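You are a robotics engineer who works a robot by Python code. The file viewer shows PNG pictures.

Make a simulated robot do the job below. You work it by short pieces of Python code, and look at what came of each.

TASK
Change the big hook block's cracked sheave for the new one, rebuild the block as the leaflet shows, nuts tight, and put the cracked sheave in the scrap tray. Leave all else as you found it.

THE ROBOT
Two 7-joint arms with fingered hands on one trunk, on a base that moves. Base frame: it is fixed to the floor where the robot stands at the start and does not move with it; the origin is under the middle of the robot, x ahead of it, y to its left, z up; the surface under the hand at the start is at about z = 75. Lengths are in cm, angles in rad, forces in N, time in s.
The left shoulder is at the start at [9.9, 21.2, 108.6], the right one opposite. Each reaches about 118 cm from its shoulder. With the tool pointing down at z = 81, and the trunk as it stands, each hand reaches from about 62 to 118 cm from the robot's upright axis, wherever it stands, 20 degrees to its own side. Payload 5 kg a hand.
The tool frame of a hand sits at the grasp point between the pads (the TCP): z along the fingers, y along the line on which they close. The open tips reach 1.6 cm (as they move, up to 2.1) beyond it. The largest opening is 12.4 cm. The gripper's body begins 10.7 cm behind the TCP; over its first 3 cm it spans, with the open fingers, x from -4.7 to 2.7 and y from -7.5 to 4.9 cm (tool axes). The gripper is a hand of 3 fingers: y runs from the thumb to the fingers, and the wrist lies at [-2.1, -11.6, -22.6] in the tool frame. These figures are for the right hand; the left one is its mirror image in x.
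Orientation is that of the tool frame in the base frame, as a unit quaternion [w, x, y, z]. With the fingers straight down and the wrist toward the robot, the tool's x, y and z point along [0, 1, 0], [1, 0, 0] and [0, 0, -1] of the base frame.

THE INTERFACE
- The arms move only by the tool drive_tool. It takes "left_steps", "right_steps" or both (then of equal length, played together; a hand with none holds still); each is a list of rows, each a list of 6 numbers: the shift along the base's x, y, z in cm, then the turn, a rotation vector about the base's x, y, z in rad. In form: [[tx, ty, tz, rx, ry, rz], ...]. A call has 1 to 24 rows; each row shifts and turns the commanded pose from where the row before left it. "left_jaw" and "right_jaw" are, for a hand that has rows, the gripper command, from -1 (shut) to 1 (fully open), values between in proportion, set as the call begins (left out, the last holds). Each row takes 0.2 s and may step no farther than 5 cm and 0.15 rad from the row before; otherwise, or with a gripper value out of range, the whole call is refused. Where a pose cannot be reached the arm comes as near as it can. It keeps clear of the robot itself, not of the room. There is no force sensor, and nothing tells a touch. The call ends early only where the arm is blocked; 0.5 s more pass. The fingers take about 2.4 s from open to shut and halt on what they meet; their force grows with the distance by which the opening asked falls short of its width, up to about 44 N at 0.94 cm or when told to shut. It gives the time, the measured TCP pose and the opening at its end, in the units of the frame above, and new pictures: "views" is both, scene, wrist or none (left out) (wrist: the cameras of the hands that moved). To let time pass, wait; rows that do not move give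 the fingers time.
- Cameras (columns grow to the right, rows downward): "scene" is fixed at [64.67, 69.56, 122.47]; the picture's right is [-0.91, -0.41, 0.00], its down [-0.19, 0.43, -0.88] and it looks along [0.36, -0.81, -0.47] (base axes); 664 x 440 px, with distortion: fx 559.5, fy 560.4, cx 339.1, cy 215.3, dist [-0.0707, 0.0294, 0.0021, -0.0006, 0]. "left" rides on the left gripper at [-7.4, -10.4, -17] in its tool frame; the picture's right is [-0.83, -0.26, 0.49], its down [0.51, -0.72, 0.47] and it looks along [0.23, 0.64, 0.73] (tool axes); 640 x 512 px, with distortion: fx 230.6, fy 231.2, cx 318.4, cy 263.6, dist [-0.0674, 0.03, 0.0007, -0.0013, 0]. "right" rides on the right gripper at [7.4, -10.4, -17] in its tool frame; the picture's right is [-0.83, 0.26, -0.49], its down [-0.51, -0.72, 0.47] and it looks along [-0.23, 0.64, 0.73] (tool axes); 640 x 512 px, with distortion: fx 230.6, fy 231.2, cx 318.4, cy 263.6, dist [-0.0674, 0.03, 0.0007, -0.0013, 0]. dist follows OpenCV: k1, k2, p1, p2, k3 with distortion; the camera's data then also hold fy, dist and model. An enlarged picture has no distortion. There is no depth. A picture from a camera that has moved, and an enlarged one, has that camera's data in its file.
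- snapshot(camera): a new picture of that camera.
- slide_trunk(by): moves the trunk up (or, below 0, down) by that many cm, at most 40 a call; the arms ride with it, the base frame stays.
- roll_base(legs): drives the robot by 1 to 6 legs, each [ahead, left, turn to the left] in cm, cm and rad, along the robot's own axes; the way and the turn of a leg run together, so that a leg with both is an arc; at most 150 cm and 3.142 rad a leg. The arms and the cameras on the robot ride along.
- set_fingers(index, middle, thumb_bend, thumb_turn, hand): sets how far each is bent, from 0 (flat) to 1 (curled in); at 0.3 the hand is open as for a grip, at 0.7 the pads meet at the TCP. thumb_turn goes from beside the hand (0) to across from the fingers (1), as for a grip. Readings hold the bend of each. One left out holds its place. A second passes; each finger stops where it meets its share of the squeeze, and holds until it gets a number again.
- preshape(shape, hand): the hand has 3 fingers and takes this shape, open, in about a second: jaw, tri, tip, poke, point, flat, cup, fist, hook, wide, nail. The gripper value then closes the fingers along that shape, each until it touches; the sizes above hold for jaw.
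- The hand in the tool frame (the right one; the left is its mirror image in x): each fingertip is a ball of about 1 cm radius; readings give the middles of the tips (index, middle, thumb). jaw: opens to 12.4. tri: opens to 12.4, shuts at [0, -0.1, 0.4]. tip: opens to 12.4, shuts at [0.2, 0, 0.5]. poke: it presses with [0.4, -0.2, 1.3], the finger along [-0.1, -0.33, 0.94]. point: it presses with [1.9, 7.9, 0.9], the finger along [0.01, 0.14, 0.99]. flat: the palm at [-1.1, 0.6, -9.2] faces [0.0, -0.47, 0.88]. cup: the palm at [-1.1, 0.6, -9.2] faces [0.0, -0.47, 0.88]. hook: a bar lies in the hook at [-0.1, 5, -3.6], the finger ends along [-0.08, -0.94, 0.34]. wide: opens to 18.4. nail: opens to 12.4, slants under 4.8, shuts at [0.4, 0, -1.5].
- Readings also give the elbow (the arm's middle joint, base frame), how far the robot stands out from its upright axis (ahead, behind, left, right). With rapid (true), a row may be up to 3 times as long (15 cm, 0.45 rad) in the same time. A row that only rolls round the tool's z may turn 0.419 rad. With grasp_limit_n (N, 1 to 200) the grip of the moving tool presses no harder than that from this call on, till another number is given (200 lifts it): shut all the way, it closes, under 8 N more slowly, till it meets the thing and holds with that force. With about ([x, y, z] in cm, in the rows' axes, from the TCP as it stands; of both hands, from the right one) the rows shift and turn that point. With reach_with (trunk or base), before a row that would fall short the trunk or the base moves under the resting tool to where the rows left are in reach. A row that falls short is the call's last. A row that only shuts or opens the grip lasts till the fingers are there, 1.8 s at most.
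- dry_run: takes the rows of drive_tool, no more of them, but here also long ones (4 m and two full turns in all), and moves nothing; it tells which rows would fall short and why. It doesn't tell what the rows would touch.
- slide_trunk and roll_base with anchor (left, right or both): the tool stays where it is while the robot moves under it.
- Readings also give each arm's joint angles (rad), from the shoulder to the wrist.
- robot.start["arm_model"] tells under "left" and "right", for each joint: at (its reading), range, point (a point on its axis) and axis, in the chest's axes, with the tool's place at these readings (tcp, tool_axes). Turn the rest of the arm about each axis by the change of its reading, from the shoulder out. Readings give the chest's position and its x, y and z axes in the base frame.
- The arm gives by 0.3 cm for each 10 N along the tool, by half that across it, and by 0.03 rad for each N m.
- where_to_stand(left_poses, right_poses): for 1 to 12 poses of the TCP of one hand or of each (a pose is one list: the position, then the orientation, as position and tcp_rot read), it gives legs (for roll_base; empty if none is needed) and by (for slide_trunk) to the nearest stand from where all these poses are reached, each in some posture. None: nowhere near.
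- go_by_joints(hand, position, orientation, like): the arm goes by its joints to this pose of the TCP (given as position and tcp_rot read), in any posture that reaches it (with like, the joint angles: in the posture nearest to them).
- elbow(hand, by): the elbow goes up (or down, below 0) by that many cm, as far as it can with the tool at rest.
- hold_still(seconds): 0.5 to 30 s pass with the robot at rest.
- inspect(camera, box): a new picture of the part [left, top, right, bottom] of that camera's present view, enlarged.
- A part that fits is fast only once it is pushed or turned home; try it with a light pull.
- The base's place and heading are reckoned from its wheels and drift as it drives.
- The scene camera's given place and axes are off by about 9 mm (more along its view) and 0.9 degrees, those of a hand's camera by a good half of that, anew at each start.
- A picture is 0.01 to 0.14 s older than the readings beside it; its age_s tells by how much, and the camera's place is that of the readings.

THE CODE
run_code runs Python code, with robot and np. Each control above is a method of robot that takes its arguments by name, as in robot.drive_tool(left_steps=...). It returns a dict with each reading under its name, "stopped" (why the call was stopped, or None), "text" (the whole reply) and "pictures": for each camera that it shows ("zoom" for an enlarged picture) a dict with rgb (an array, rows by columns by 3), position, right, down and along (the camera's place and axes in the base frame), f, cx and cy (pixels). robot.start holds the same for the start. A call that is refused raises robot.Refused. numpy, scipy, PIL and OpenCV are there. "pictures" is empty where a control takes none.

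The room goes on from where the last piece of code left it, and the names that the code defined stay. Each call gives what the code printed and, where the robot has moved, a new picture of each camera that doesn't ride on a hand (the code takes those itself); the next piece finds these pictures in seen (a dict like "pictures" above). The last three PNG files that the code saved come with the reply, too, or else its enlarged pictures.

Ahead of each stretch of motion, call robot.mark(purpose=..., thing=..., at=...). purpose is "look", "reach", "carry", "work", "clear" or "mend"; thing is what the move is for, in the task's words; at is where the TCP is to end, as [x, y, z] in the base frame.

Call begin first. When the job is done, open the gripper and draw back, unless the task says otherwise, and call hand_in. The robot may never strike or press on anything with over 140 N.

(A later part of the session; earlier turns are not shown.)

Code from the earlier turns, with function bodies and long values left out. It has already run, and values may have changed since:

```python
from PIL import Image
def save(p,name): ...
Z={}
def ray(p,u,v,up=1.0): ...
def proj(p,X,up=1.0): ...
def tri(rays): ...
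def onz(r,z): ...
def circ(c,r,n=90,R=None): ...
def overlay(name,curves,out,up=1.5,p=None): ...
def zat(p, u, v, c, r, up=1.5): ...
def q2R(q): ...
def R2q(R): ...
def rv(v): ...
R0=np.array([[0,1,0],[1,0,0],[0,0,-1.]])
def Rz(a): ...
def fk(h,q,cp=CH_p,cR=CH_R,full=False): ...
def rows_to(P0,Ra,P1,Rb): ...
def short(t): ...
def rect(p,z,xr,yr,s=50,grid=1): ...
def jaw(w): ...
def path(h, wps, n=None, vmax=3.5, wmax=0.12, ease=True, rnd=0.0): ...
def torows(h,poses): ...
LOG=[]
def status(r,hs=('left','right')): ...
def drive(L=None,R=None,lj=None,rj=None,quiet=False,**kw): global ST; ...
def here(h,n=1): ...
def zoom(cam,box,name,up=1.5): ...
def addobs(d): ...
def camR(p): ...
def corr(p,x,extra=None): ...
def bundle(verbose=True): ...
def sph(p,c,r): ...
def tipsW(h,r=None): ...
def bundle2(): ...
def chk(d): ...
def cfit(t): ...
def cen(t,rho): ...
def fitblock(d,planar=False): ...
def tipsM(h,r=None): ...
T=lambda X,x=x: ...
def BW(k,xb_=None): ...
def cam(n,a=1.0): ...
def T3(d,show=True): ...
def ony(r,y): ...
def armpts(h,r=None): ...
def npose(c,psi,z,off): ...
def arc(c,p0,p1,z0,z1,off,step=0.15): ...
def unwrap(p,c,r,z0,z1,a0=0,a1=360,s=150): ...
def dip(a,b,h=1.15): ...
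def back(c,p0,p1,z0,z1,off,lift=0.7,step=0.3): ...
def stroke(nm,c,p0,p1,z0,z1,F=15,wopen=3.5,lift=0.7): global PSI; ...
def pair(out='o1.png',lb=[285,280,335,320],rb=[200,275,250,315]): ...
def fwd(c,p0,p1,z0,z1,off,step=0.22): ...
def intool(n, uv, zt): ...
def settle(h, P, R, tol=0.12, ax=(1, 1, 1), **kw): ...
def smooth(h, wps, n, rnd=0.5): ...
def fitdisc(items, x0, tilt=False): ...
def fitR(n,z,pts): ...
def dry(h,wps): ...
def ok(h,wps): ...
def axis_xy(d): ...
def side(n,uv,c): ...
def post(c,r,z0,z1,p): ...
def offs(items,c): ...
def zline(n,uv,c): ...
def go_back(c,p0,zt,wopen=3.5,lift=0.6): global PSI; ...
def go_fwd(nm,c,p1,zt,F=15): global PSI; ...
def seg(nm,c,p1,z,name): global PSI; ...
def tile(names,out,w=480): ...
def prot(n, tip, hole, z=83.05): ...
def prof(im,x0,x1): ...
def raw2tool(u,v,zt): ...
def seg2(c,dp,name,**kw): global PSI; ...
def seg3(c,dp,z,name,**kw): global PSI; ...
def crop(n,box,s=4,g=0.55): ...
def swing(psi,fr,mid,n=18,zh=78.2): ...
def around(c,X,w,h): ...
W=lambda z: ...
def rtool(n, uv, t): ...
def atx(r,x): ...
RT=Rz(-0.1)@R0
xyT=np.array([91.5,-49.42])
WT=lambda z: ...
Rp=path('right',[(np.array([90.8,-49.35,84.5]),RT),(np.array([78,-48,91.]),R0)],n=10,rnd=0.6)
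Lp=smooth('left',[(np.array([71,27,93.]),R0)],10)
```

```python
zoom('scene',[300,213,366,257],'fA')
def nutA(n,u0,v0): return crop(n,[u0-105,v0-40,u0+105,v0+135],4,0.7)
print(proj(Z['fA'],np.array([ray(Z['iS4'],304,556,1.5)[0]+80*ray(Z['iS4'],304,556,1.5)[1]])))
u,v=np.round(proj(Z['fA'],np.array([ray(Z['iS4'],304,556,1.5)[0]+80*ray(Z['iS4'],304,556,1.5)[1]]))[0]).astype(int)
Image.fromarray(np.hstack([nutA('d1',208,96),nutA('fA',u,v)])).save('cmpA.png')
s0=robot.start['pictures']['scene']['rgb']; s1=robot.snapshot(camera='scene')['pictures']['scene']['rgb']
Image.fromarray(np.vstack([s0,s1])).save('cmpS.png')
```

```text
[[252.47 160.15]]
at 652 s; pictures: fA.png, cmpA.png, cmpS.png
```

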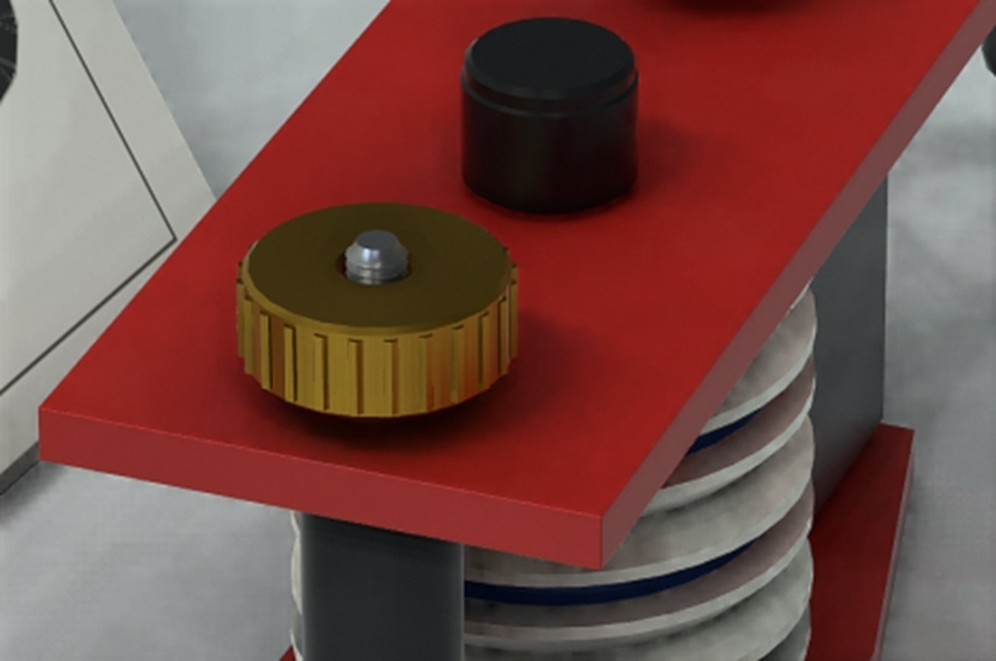

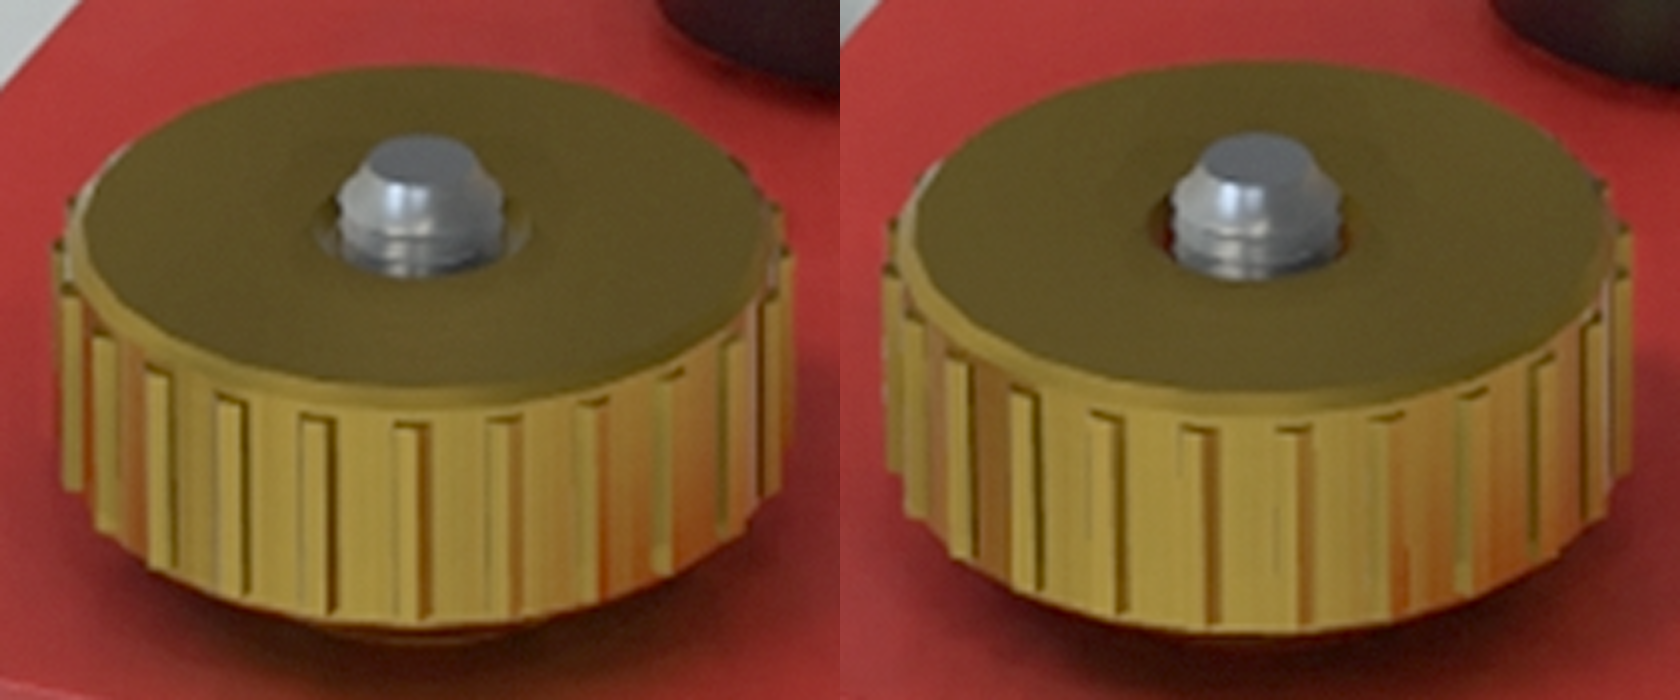

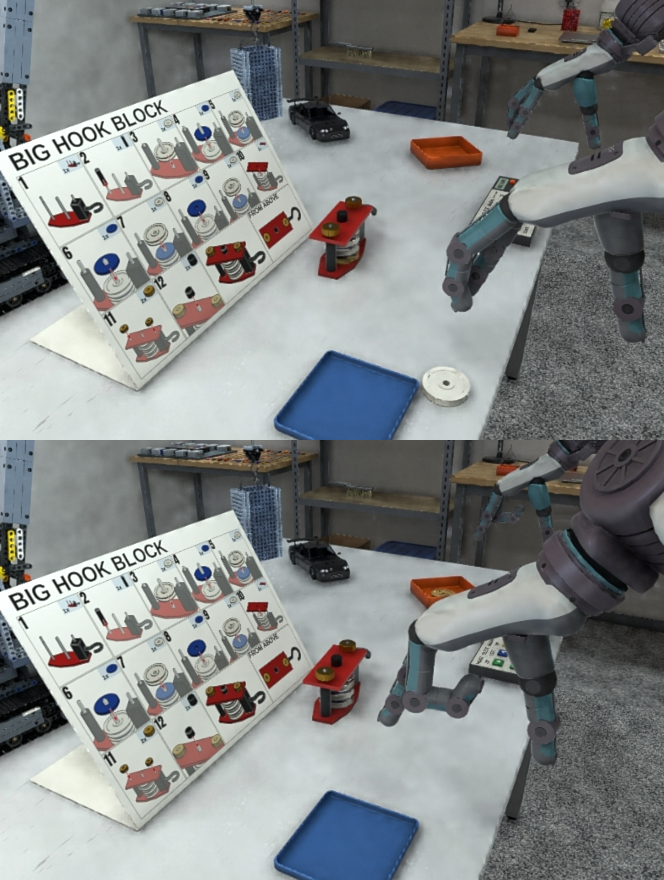

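Request:
hand_in()

```text
Handed in.
```

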